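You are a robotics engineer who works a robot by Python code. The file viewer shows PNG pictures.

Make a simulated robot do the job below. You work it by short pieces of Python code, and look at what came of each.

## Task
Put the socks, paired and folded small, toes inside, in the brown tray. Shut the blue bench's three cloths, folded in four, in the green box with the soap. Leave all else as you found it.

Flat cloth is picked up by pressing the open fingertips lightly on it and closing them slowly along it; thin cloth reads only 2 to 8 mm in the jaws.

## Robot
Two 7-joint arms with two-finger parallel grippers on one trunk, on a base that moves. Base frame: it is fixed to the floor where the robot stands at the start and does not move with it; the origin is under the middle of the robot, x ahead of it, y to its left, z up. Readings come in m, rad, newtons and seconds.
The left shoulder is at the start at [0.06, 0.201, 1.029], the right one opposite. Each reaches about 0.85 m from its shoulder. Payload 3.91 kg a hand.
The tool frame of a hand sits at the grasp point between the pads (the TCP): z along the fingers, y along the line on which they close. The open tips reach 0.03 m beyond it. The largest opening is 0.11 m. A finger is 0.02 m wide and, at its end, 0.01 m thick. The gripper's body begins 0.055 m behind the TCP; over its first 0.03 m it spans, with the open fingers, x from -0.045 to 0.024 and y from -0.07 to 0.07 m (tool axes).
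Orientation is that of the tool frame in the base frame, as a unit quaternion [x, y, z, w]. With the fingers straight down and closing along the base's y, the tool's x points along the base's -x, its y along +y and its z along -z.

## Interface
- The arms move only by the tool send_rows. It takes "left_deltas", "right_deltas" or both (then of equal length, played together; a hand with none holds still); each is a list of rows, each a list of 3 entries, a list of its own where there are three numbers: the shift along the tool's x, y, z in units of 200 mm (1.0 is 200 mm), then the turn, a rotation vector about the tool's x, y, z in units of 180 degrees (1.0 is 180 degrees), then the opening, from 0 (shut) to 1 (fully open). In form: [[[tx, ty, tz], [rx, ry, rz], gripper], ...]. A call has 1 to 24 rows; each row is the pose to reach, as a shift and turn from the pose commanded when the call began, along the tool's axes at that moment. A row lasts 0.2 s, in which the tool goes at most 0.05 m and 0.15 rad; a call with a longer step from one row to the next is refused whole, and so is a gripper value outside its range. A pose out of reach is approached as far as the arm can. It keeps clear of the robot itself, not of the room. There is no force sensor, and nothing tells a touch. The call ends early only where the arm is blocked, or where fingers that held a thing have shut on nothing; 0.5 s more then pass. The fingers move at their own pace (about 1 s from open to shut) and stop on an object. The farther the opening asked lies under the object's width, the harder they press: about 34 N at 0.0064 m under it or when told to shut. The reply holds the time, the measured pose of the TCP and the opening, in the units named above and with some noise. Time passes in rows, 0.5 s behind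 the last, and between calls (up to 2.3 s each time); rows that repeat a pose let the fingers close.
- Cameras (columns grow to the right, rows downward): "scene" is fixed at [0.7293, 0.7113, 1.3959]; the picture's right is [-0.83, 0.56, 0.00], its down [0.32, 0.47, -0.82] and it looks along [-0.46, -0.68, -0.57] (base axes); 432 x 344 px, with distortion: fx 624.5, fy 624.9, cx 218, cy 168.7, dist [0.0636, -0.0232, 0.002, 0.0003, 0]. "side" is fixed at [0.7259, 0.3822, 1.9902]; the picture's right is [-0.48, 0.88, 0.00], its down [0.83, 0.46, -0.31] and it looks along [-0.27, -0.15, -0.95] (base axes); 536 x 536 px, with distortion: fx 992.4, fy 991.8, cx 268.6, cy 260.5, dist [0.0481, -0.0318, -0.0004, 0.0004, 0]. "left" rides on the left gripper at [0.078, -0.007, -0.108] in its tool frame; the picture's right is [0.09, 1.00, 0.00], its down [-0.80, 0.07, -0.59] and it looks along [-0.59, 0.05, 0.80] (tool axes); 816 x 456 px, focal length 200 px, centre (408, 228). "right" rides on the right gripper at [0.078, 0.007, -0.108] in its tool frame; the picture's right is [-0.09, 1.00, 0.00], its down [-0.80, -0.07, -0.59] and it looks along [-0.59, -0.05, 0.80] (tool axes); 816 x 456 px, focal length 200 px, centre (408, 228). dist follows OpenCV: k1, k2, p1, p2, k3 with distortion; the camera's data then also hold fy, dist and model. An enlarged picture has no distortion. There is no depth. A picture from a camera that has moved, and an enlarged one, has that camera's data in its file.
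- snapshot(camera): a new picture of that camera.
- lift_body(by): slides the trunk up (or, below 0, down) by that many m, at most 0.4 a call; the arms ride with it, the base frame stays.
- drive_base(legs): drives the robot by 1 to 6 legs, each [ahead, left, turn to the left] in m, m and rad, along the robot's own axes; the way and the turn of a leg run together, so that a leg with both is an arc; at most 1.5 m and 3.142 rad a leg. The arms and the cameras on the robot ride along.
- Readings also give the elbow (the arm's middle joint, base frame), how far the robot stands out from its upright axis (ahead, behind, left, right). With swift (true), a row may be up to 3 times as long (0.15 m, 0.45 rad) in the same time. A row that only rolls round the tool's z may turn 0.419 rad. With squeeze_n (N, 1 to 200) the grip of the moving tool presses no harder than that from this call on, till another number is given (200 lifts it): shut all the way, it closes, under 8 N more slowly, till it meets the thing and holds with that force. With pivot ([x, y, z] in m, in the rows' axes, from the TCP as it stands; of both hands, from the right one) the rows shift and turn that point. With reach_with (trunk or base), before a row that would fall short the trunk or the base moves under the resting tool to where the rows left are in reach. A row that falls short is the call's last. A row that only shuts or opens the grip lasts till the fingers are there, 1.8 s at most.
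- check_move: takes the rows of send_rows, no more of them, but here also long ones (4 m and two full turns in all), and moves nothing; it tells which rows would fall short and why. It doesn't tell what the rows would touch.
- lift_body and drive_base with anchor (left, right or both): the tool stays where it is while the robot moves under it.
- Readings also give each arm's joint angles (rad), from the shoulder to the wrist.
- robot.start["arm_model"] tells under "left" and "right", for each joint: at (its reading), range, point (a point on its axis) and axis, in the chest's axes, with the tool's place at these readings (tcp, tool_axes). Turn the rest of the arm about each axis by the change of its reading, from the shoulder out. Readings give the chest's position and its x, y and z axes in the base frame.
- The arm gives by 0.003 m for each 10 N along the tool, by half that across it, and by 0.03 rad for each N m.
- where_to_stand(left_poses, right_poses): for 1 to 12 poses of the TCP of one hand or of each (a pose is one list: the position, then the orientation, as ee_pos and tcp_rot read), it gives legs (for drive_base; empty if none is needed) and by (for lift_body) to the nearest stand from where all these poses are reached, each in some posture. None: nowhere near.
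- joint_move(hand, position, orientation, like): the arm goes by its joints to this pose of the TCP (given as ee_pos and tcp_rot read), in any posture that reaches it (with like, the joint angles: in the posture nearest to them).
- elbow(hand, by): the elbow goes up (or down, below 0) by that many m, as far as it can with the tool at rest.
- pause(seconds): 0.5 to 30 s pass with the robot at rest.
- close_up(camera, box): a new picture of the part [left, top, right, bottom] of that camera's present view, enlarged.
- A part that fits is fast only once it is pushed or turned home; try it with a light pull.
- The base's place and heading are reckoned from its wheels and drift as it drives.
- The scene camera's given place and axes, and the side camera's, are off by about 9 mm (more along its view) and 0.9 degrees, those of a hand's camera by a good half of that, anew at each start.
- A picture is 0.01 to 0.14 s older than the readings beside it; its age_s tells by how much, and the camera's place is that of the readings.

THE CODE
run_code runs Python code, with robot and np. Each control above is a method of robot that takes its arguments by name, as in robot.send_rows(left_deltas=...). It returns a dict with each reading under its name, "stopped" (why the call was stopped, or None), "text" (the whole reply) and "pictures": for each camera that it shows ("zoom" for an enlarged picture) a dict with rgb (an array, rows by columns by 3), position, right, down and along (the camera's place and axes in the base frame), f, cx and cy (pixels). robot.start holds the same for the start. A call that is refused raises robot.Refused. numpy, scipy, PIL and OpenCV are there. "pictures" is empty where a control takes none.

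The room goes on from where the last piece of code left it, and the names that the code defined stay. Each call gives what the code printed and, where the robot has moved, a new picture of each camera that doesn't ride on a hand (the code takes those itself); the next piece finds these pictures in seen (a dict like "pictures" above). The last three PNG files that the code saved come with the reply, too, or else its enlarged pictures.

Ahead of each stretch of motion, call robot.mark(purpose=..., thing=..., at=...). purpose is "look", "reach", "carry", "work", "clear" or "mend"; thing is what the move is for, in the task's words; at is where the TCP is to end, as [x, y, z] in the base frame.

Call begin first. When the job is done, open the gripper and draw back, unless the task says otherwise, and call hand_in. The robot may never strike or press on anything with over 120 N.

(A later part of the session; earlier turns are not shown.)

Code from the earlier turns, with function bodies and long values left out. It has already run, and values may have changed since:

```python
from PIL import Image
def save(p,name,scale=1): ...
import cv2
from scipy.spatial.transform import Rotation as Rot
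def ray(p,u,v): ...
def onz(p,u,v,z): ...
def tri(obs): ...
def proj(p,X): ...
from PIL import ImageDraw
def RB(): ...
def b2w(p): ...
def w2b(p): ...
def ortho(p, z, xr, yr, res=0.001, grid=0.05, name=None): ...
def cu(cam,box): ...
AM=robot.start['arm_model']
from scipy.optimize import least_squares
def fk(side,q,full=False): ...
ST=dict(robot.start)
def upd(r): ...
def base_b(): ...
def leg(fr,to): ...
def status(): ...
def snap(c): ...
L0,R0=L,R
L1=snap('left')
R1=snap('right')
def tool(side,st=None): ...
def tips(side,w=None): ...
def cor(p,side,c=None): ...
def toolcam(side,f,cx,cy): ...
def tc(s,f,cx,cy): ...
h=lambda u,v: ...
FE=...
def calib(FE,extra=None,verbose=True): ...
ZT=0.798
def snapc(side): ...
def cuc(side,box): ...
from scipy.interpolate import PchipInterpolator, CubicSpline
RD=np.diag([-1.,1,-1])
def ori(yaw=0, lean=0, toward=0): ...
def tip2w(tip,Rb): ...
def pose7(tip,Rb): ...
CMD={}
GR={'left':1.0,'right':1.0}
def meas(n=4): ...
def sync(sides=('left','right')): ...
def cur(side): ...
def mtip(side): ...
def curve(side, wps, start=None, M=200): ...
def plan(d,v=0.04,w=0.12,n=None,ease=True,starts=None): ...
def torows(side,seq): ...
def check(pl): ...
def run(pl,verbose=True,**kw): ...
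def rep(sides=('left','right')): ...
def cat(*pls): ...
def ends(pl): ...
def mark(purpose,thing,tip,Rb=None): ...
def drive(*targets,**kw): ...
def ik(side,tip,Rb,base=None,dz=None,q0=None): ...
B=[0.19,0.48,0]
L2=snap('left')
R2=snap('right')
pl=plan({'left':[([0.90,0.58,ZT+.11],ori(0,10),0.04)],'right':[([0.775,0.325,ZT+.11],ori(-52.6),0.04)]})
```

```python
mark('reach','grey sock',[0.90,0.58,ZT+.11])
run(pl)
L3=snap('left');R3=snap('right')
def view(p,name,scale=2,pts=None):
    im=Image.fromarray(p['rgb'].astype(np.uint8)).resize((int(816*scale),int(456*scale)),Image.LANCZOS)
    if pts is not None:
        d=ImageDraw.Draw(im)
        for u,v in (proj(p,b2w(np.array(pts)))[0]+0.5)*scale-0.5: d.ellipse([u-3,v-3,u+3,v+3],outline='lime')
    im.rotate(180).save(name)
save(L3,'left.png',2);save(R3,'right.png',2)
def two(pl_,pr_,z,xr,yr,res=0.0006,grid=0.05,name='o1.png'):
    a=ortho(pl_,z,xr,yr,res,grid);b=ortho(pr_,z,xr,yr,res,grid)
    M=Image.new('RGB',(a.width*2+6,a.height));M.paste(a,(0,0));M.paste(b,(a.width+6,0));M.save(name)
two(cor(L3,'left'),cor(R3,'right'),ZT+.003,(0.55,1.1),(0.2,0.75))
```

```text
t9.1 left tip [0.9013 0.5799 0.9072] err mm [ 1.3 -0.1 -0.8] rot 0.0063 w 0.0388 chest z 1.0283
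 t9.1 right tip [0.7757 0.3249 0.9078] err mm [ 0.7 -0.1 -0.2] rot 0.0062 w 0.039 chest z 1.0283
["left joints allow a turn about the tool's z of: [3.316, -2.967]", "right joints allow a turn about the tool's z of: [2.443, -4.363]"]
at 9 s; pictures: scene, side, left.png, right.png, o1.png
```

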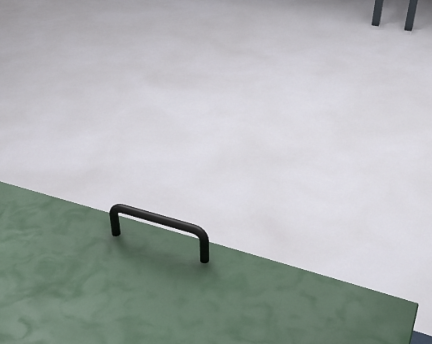

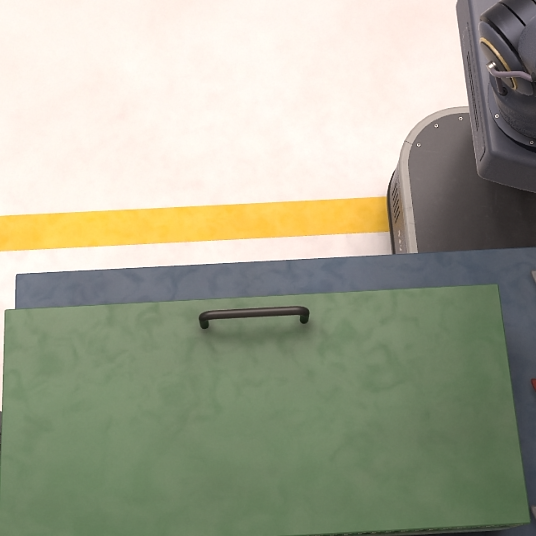

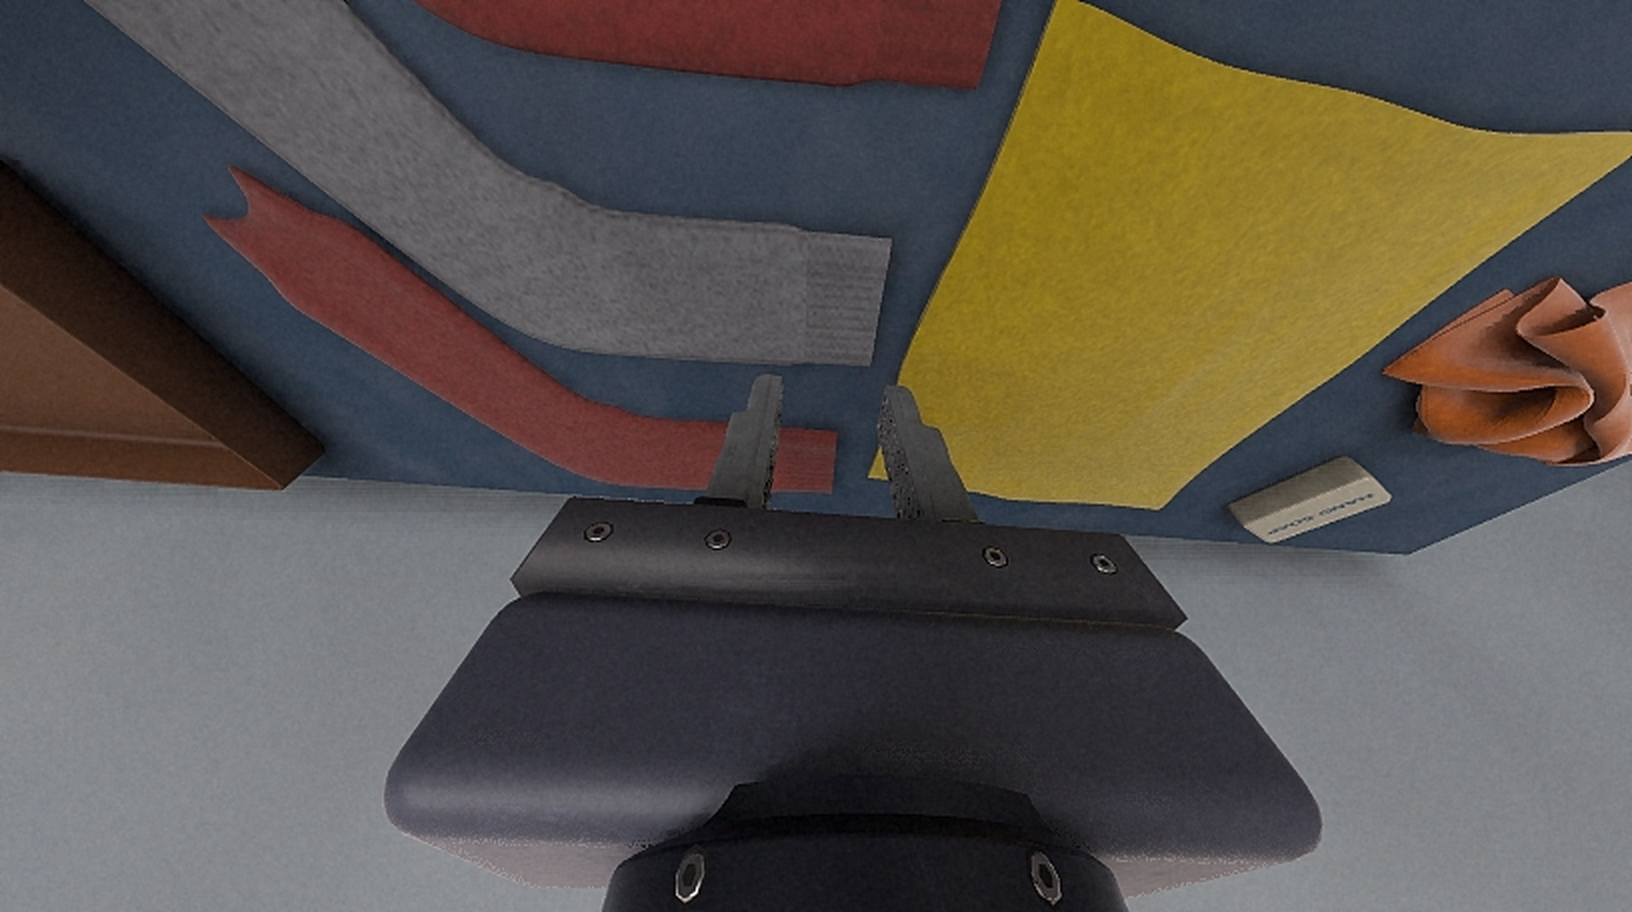

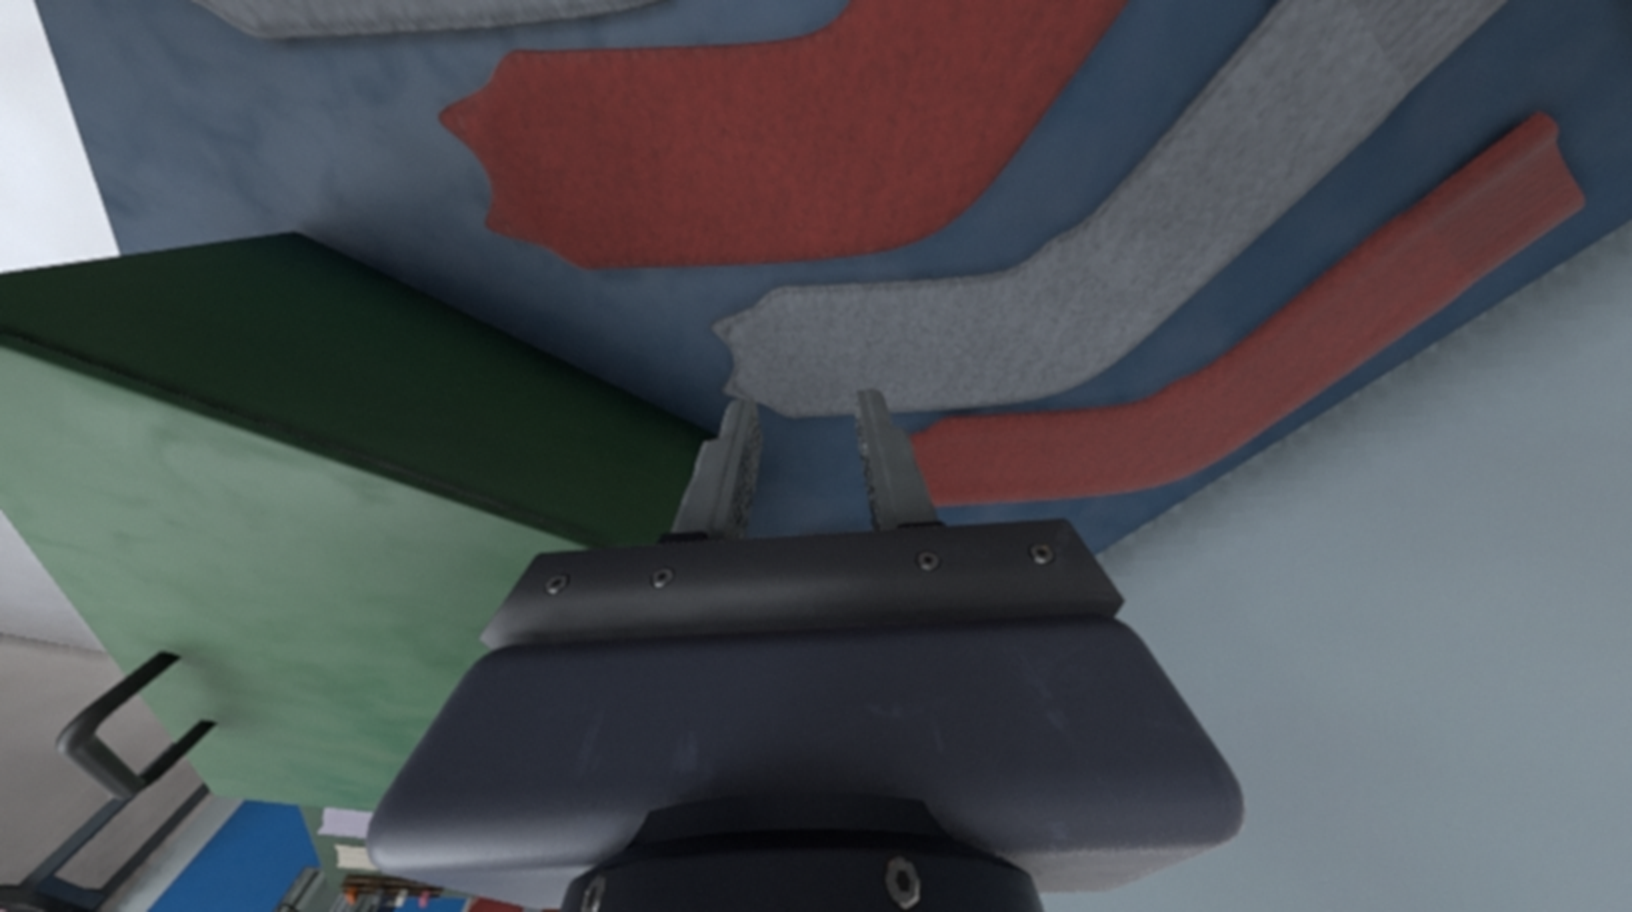

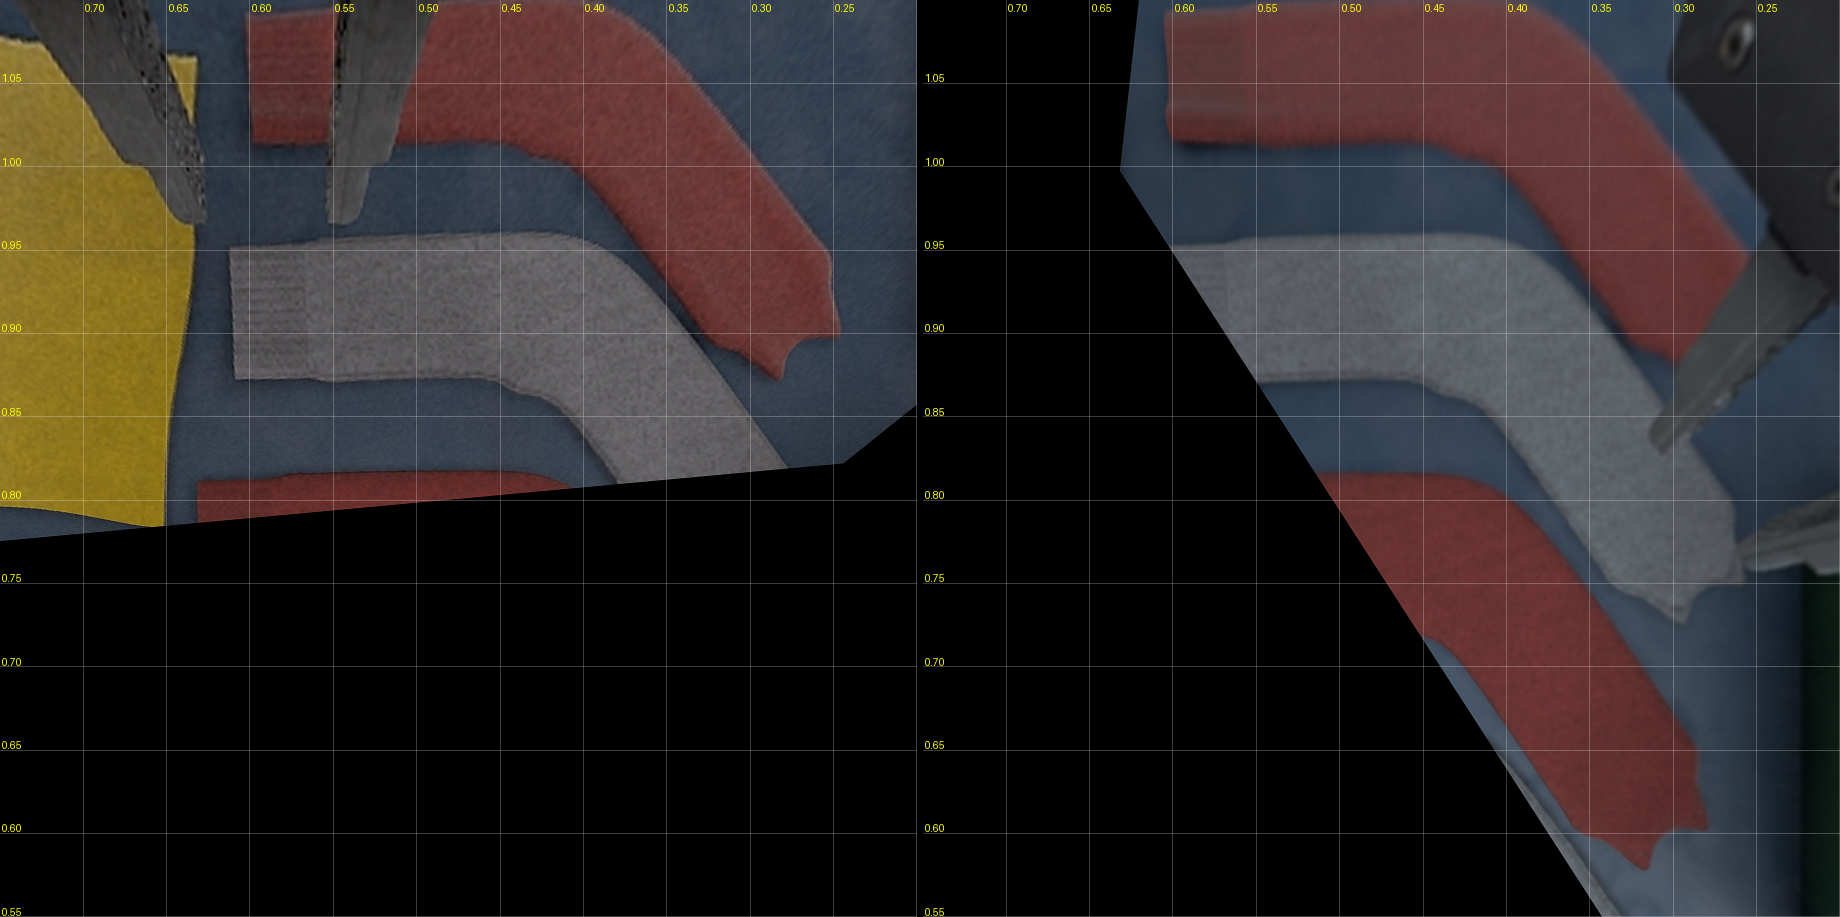

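```python
def patch(p,c,z,r=0.03,res=0.001):
    g=np.arange(-r,r,res);X,Y=np.meshgrid(c[0]-g,c[1]-g,indexing='ij')
    uv,_=proj(p,b2w(np.stack([X,Y,np.full_like(X,z)],-1)))
    im=cv2.remap(p['rgb'].astype(np.float32),uv[...,0].astype(np.float32),uv[...,1].astype(np.float32),cv2.INTER_LINEAR)
    return cv2.GaussianBlur(im,(0,0),1.5)
def match(pa,pb,c,z,r=0.02,m=0.008):
    a=patch(pa,c,z,r,0.0005);b=patch(pb,c,z,r+m,0.0005)
    s=cv2.matchTemplate(b,a,cv2.TM_CCOEFF_NORMED);_,mx,_,loc=cv2.minMaxLoc(s)
    off=-np.array([loc[1],loc[0]])*0.0005+m
    ua=proj(pa,b2w([c[0],c[1],z]))[0];ub=proj(pb,b2w([c[0]+off[0],c[1]+off[1],z]))[0]
    X,e=tri([(pa,*ua),(pb,*ub)]);return w2b(X),e,mx,off,ua,ub
l2,r2,l3,r3=cor(L2,'left'),cor(R2,'right'),cor(L3,'left'),cor(R3,'right')
NEW=[]
for nm,a,b,c in [('l2l3',(L2,'left'),(L3,'left'),(0.885,0.27)),('r2l3',(R2,'right'),(L3,'left'),(0.873,0.608)),('r2r3',(R2,'right'),(R3,'right'),(0.595,0.30)),('l2r3',(L2,'left'),(R3,'right'),(0.595,0.30)),('l2r2',(L2,'left'),(R2,'right'),(0.587,0.648)),('l2r2',(L2,'left'),(R2,'right'),(0.74,0.993)),('l2r2',(L2,'left'),(R2,'right'),(0.595,0.30)),('l3r3',(L3,'left'),(R3,'right'),(0.865,0.43)),('r2l3',(R2,'right'),(L3,'left'),(0.865,0.43))]:
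    X,e,mx,off,ua,ub=match(cor(*a),cor(*b),c,0.801,r=0.02 if c[1]!=0.43 else 0.03);print(nm,X,e,round(mx,2),off)
    NEW.append((0.003,[(a[1],a[0],ua),(b[1],b[0],ub)]))
FE2=FE[:11]+NEW
x=calib(FE2)
```

```text
l2l3 [0.8947 0.2535 0.7898] [0.0006, 0.0006] 0.95 [ 0.0055 -0.003 ]
r2l3 [0.8803 0.6095 0.7925] [0.0001, 0.0001] 0.91 [0.0045 0.    ]
r2r3 [0.5955 0.2972 0.7965] [0.0001, 0.0001] 0.89 [ 0.003 -0.001]
l2r3 [0.5959 0.2935 0.7961] [0.0001, 0.0001] 0.62 [ 0.0035 -0.0045]
l2r2 [0.5864 0.6506 0.8057] [0.0002, 0.0002] 0.91 [0.    0.004]
l2r2 [0.7398 0.9928 0.8019] [0.0003, 0.0003] 0.98 [0.0005 0.001 ]
l2r2 [0.5957 0.2958 0.7977] [0.0001, 0.0001] 0.9 [ 0.0005 -0.002 ]
l3r3 [0.8649 0.43   0.8008] [0.0002, 0.0002] 0.99 [-0.0005  0.    ]
r2l3 [0.8731 0.4264 0.7923] [0.001, 0.001] 0.97 [0.006  0.0005]
[-0.0056  0.0003 -0.0016 -0.0098 -0.0033 -0.0056] [ 0.0021 -0.0051 -0.0052 -0.0074  0.0127  0.0008] z0 0.7964588665846065 0.001600713269463775 [ 0.0228 -0.0625  0.0456  0.0251 -0.0002  0.     -0.    ]
[0.0002 0.0006 0.0011 0.003  0.001  0.0013 0.0002 0.0006 0.0012 0.0033
 0.0015 0.0014]
[-1.4  0.1 -0.4 -1.4 -0.5 -0.8  0.5 -1.3 -1.3 -1.1  1.8  0.1 -0.4  0.
 -0.  -0.4 -0.5]
[ 0.1  0.7  0.3 -0.  -0.1  0.   0.4  0.4  0.7 -0.3  0.1 -0.4  0.3 -0.4
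  0.5  0. ]
[ 0.1 -0.3 -0.6 -0.5 -0.3  0.4 -0.1 -0.4 -0.9  0.1  0.1 -1.  -0.   0.8
 -0.4  1. ]
[ 0.3  0.5  0.3 -0.6 -0.4 -0.1  1.1 -0.  -0.8 -0.   0.5 -0.  -0.4 -0.
  0.1  0.  -0.1  0.  -0.2 -0.   0.2 -0.1 -0.2 -0.7  0.2  0.6  0.3  0.4
  0.4 -0.3 -0.4  0.1  0.3  0.1 -0.2 -0.2  0.   0.  -0.6  0.1  0.5  0.3
  0.7 -0.5 -0.5  0.3 -0.  -0.1  0.5  0.  -0.4 -0.2  0.4  0.8 -0.1 -0.1
 -0.1  0.3  0.6 -0.1 -0.2 -0.4  0.1  0.6 -0.3  0.  -0.6 -1.7  0.3  0.5
 -0.5  0.9  2.6 -0.2 -1.2 -0.1  0.3  0.4  0.  -0.3 -0.1 -0.3 -0.6 -0.1
  0.7  0.2  0.2  0.3 -0.3  0.1  0.4 -0.4  1.1  1.2 -0.3 -0.2]
at 9 s; pictures: none, as the robot has not moved
```

```python
ZT=0.796
_old=run
def run(pl,verbose=True,**kw):
    N=len(next(iter(pl.values())));k=int(np.ceil(N/24));b=np.linspace(0,N,k+1).round().astype(int)
    for i in range(k):
        r=upd(robot.send_rows(**{s+'_deltas':torows(s,pl[s][b[i]:b[i+1]]) for s in pl},**kw))
        for s in pl:
            tip,Rb,g=pl[s][b[i+1]-1];CMD[s]=tip2w(tip,Rb);GR[s]=float(np.clip(g/0.11,0,1))
        if r['stopped']:
            print('STOPPED',r['stopped'],r['text']);sync(list(pl));return r
    if verbose: rep(list(pl))
    extra=[l for l in r['text'].split('\n') if 'joints allow' not in l and not any(l.startswith(k) for k in ('clock','left_','right_','trunk travel','robot x','stands out','chest '))]
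    if extra: print(extra)
    return r
RL=ori(0,10);RR=ori(-54)
gl=np.array([0.914,0.576]);gr=np.array([0.7795,0.305])
mark('reach','grey sock',[*gl,ZT+0.002])
pl=plan({'left':[([*gl,ZT+.03],RL),([*gl,ZT+.006],RL)],'right':[([*gr,ZT+.03],RR),([*gr,ZT+.0045],RR)]},v=0.03)
run(pl)
def merr(n=6):
    m=meas(n);out={}
    for s in m:
        p,Rw=m[s];t=w2b(p+0.03*Rw[:,2]);out[s]=t-cur(s)[0];print('  ',s,t,(1000*out[s]).round(1),ST[s+'_width'])
    return out
merr()
def zooms(name='a.png',box=(300,130,520,253),extra=None):
    ims=[Image.fromarray(cu(s,box)['rgb']).rotate(180) for s in ('left','right')]
    M=Image.new('RGB',(1632,456))
    for i,im in enumerate(ims): M.paste(im,(816*i,0))
    M.save(name)
zooms()
```

```text
t10.6 left tip [0.9149 0.5757 0.8037] err mm [ 0.9 -0.3  1.7] rot 0.0072 w 0.0388 chest z 1.0286
 t10.6 right tip [0.78   0.3048 0.8025] err mm [ 0.5 -0.2  2. ] rot 0.0022 w 0.039 chest z 1.0286
   left [0.9149 0.5757 0.8037] [ 0.9 -0.3  1.7] 0.0388
   right [0.78   0.3048 0.8025] [ 0.5 -0.2  2. ] 0.039
at 11 s; pictures: scene, side, a.png
```

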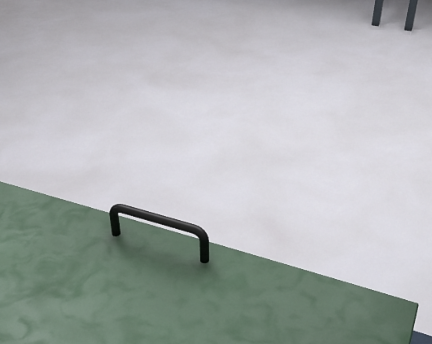

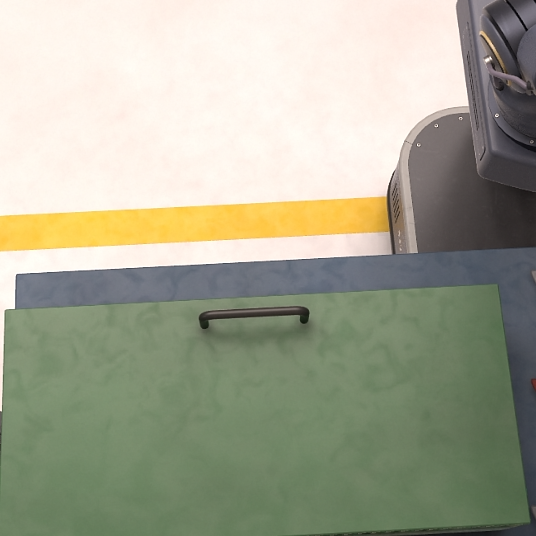

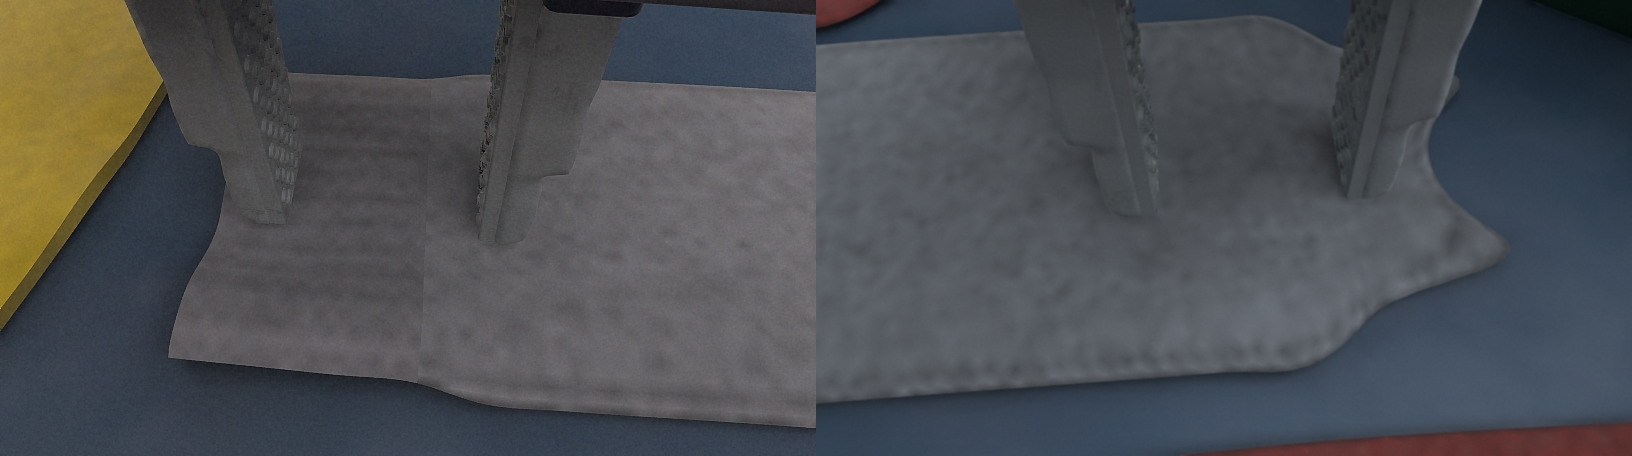

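```python
def meas(n=1):
    upd(robot.snapshot(camera='scene'));return {s:tool(s) for s in ('left','right')}
def pinch_rows(side,dz,shift,n=7,start=None,press=1):
    p,Rb,g=start if start else (*cur(side),GR[side]*0.11)
    p=p+np.array([0,0,dz]);seq=[(p,Rb,g)]*press
    for i in range(1,n+1):
        a=i/n;gg=g*(1-a)
        if gg<0.010: gg=0
        seq.append((p+np.r_[shift,0]*min(1,a*g/(g-0.006)),Rb,gg))
    seq+= [seq[-1]]*2
    return seq
dl=np.array([0,-1.]);dr=np.array([0.81,0.585])
mark('work','grey sock',[*gl,ZT+0.004])
pl={'left':pinch_rows('left',-0.0015,dl*0.016),'right':pinch_rows('right',-0.0015,dr*0.016)}
run(pl);zooms()
```

```text
t12.8 left tip [0.9155 0.5602 0.8036] err mm [1.5 0.2 3.1] rot 0.0068 w 0.0044 chest z 1.0284
 t12.8 right tip [0.7927 0.3134 0.8024] err mm [ 0.2 -0.9  3.4] rot 0.004 w 0.0036 chest z 1.0284
at 13 s; pictures: scene, side, a.png
```

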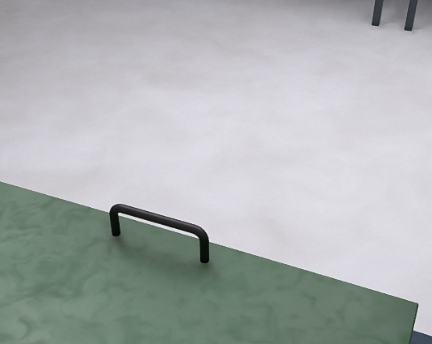

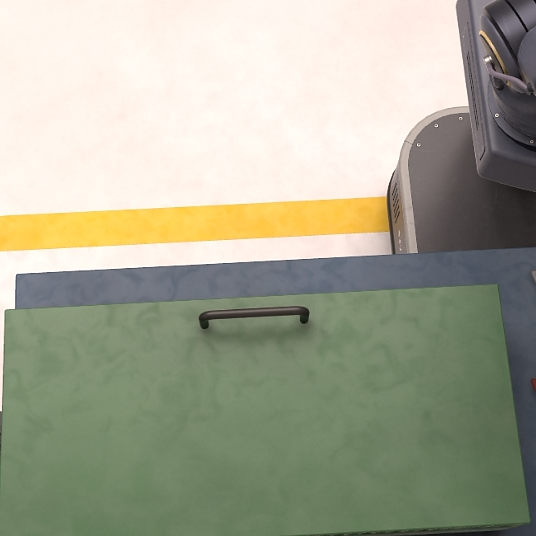

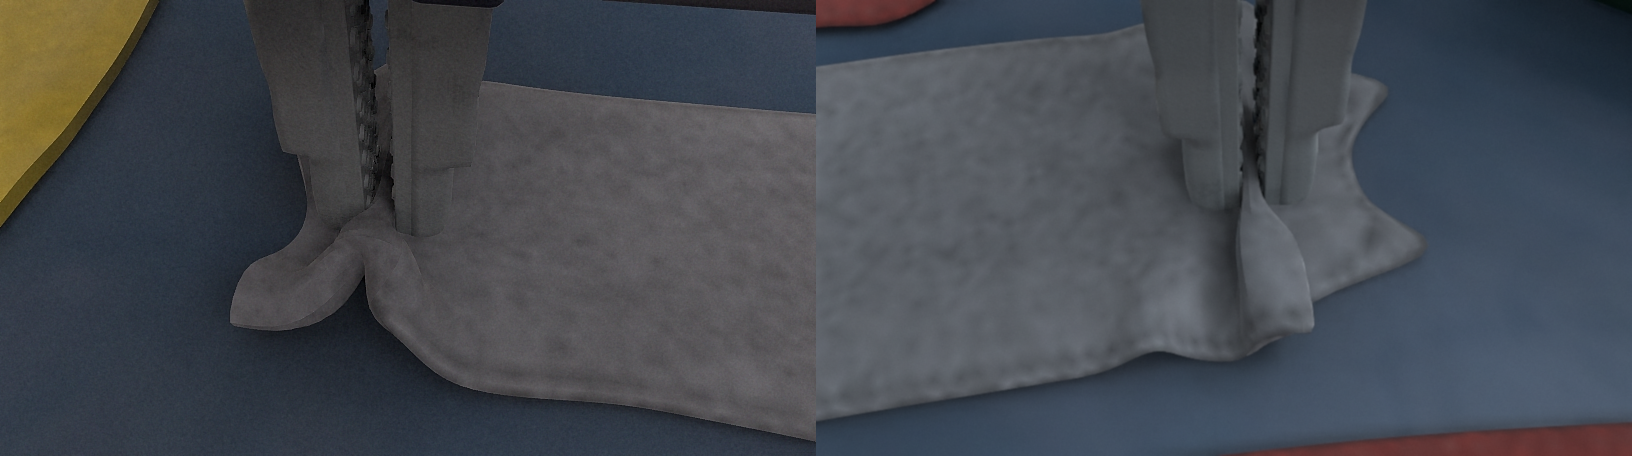

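```python
ZT=0.80
x=calib(FE2,extra=lambda x:[(x[12]-0.7995)/0.0005],verbose=False);print(x[:13])
sh=np.array([-0.286,0.041,0]);hn=np.array([0.895,-0.445,0])
A={s:np.r_[mtip(s)[:2],ZT] for s in ('left','right')};T={s:A[s]+sh for s in A}
up=lambda z:np.array([0,0,z])
RL2=ori(0,0)
mark('carry','grey sock',T['left']+up(0.01))
pl=plan({'left':[(A['left']+up(0.07)+[-0.005,0,0],RL),(A['left']+up(0.135)+[-0.06,0.005,0],RL),(T['left']+hn*0.05+up(0.135),RL2)],
         'right':[(A['right']+up(0.07)+[-0.005,0.003,0],RR),(A['right']+up(0.135)+[-0.06,0.012,0],RR),(T['right']+hn*0.05+up(0.135),RR)]},v=0.03)
check(pl);run(pl)
def both(name='a.png'):
    l,r=snapc('left'),snapc('right')
    M=Image.new('RGB',(1632,456));M.paste(Image.fromarray(l['rgb']).rotate(180),(0,0));M.paste(Image.fromarray(r['rgb']).rotate(180),(816,0));M.save(name);return l,r
l,r=snapc('left'),snapc('right');view(l,'left.png');view(r,'right.png')
```

```text
[-0.0056  0.0004 -0.0033 -0.011  -0.0034 -0.0063  0.002  -0.0052 -0.0069
 -0.0094  0.0135  0.0005  0.7992]
check 13 rows: every row is in reach
 t15.9 left tip [0.675  0.5783 0.9347] err mm [ 0.8 -0.7 -0.3] rot 0.0048 w 0.0044 chest z 1.0282
 t15.9 right tip [0.5519 0.332  0.9347] err mm [ 0.5 -0.2 -0.3] rot 0.0025 w 0.0036 chest z 1.0282
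at 16 s; pictures: scene, side, left.png, right.png
```

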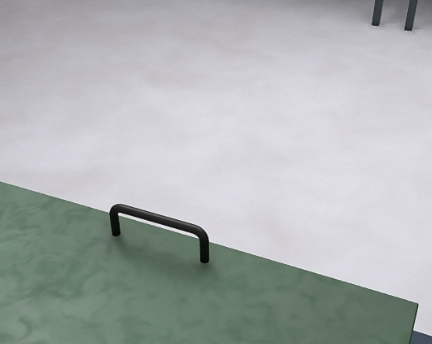

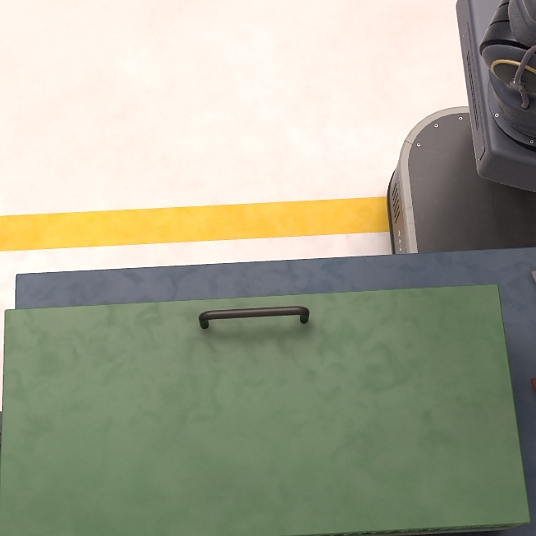

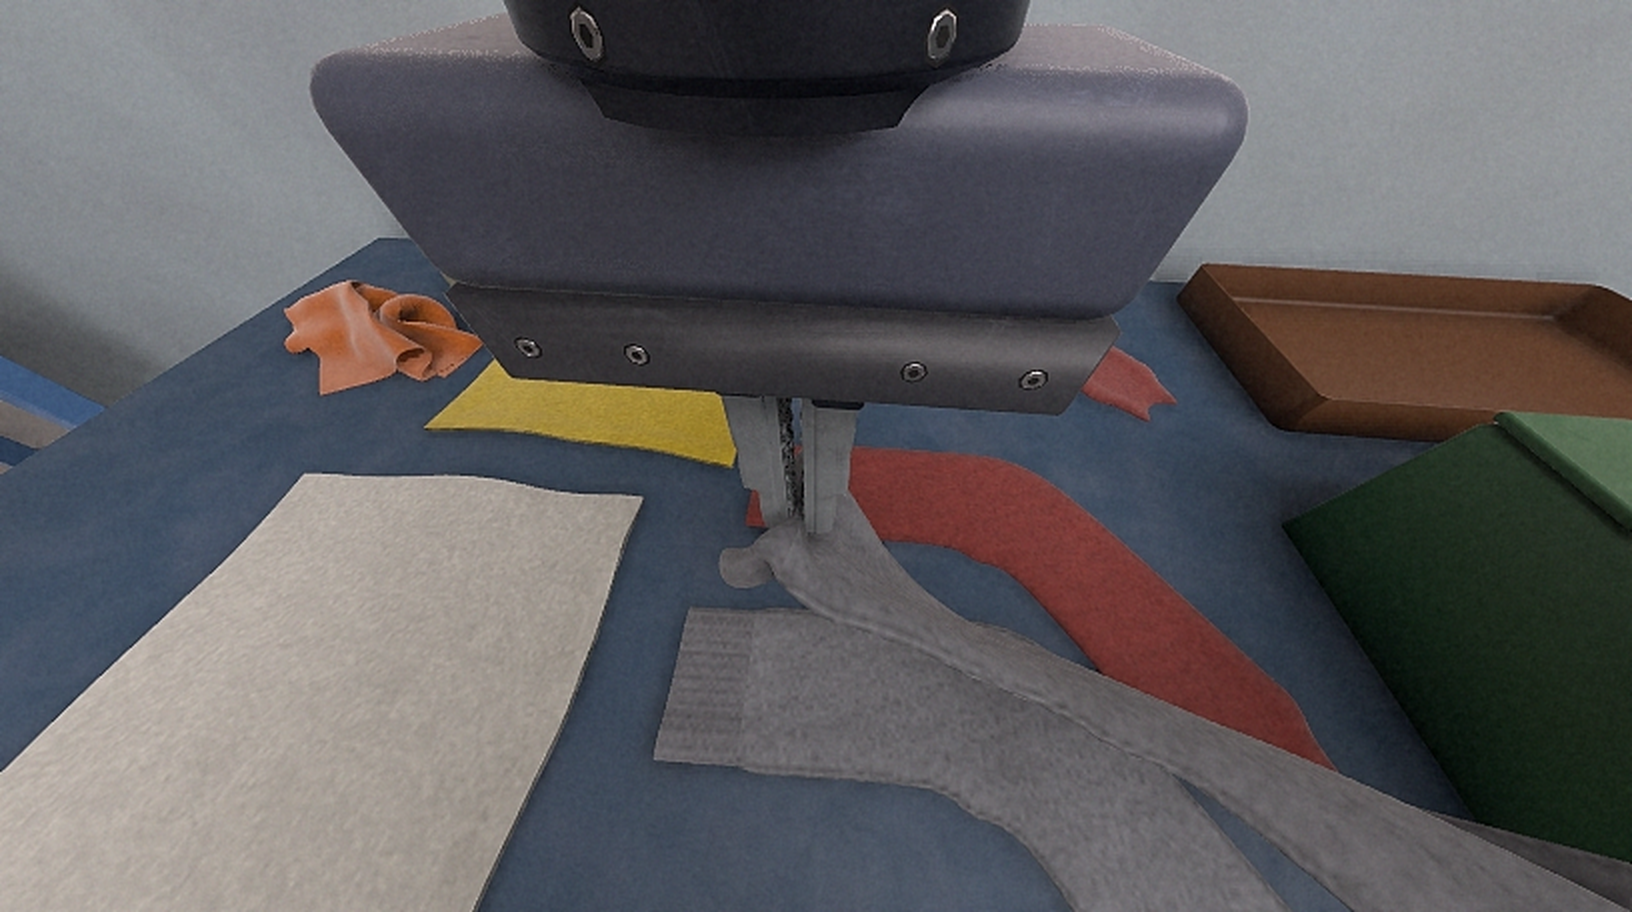

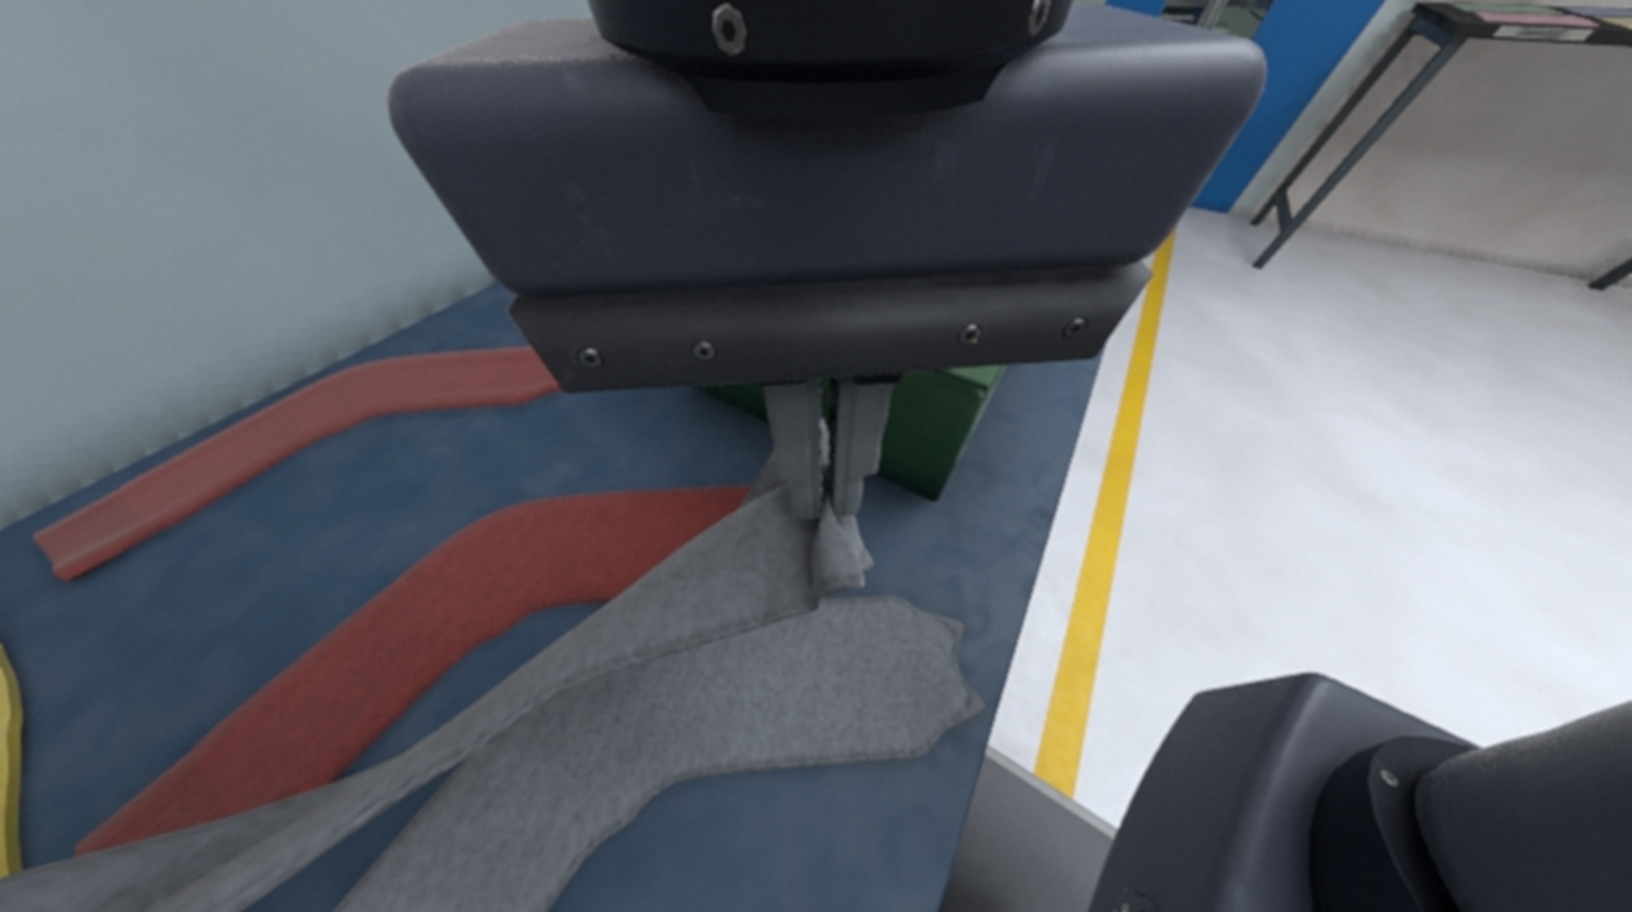

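```python
mark('carry','grey sock',T['left']+up(0.008))
pl=plan({s:[(T[s]+hn*0.058+up(0.095),),(T[s]+hn*0.042+up(0.058),),(T[s]+hn*0.018+up(0.026),),(T[s]+up(0.008),)] for s in T},v=0.02)
run(pl)
l,r=snapc('left'),snapc('right');view(l,'left.png');view(r,'right.png')
```

```text
t18.4 left tip [0.6304 0.6007 0.8082] err mm [ 1.  -0.6  0.2] rot 0.0064 w 0.0044 chest z 1.0283
 t18.4 right tip [0.5073 0.3545 0.8081] err mm [0.6 0.  0.1] rot 0.0025 w 0.0036 chest z 1.0283
at 18 s; pictures: scene, side, left.png, right.png
```

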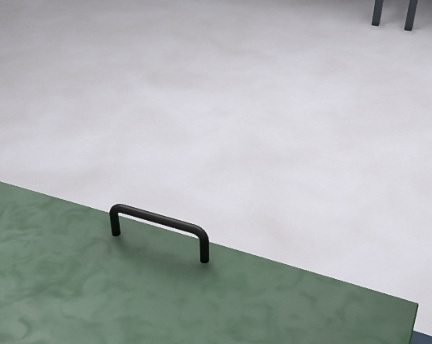

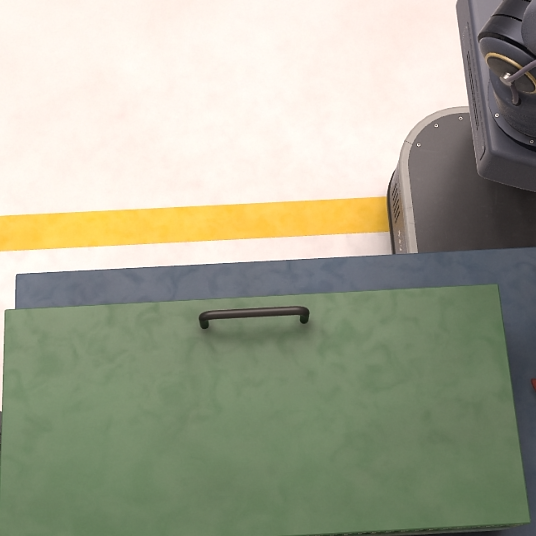

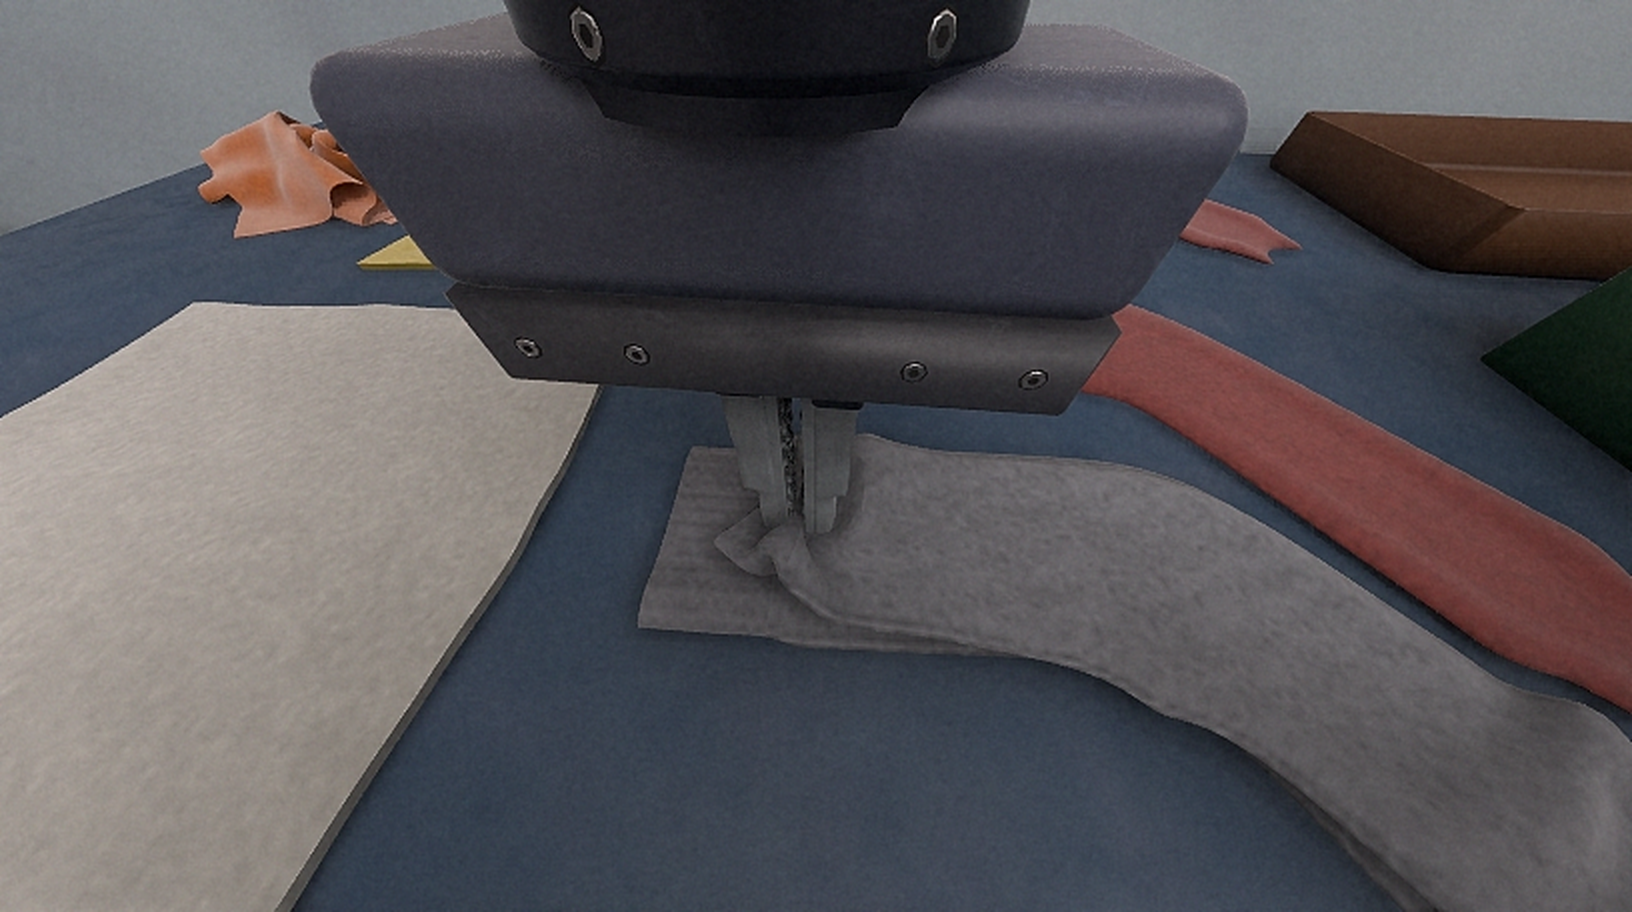

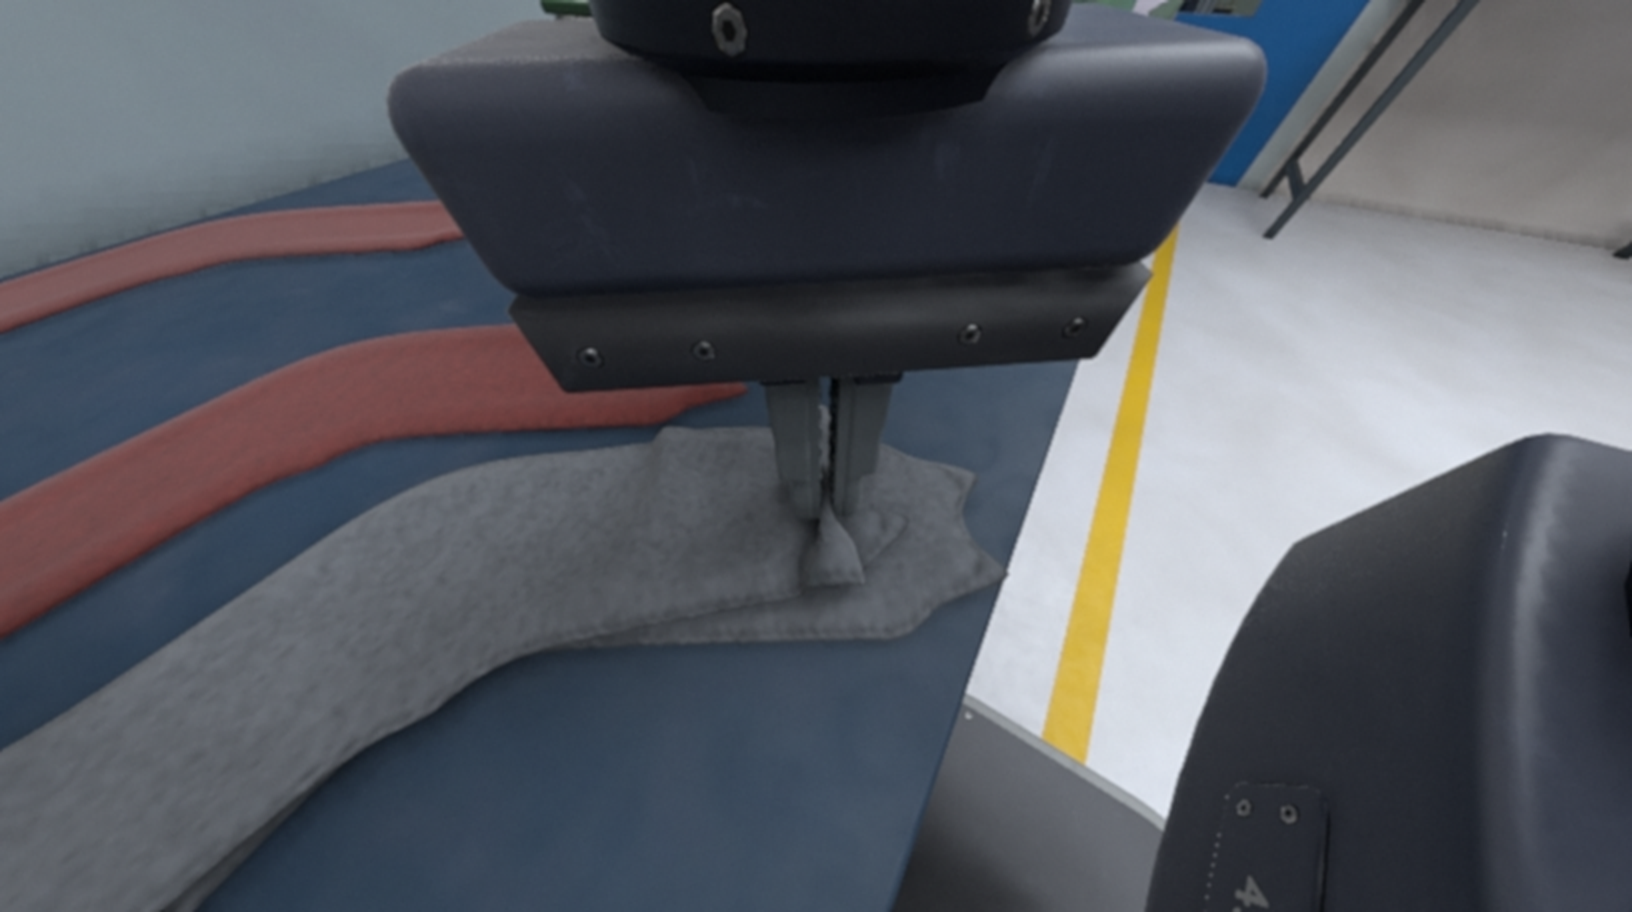

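```python
def spread_rows(side,dz,shift,w,n=6):
    p,Rb=cur(side);p=p+up(dz);seq=[(p,Rb,0.0)]
    for i in range(1,n+1):
        seq.append((p+np.r_[shift,0]*max(0,(i-1)/(n-1)),Rb,0.008+(w-0.008)*i/n))
    seq.append(seq[-1]);return seq
mark('clear','grey sock',T['left']+up(0.04))
pl={'left':spread_rows('left',-0.002,-dl*0.017,0.042),'right':spread_rows('right',-0.002,-dr*0.017,0.042)}
e=ends(pl)
pl=cat(pl,plan({s:[(e[s][0]+up(0.035),)] for s in e},starts=e,v=0.025))
run(pl)
l,r=snapc('left'),snapc('right');view(l,'left.png');view(r,'right.png')
two(l,r,ZT+.008,(0.4,0.75),(0.25,0.7),res=0.0005)
```

```text
t21.6 left tip [0.6298 0.6182 0.8411] err mm [ 0.3 -0.1  0.1] rot 0.0045 w 0.042 chest z 1.0282
 t21.6 right tip [0.4935 0.3448 0.8407] err mm [ 0.5  0.3 -0.3] rot 0.0057 w 0.0424 chest z 1.0282
at 22 s; pictures: scene, side, left.png, right.png, o1.png
```

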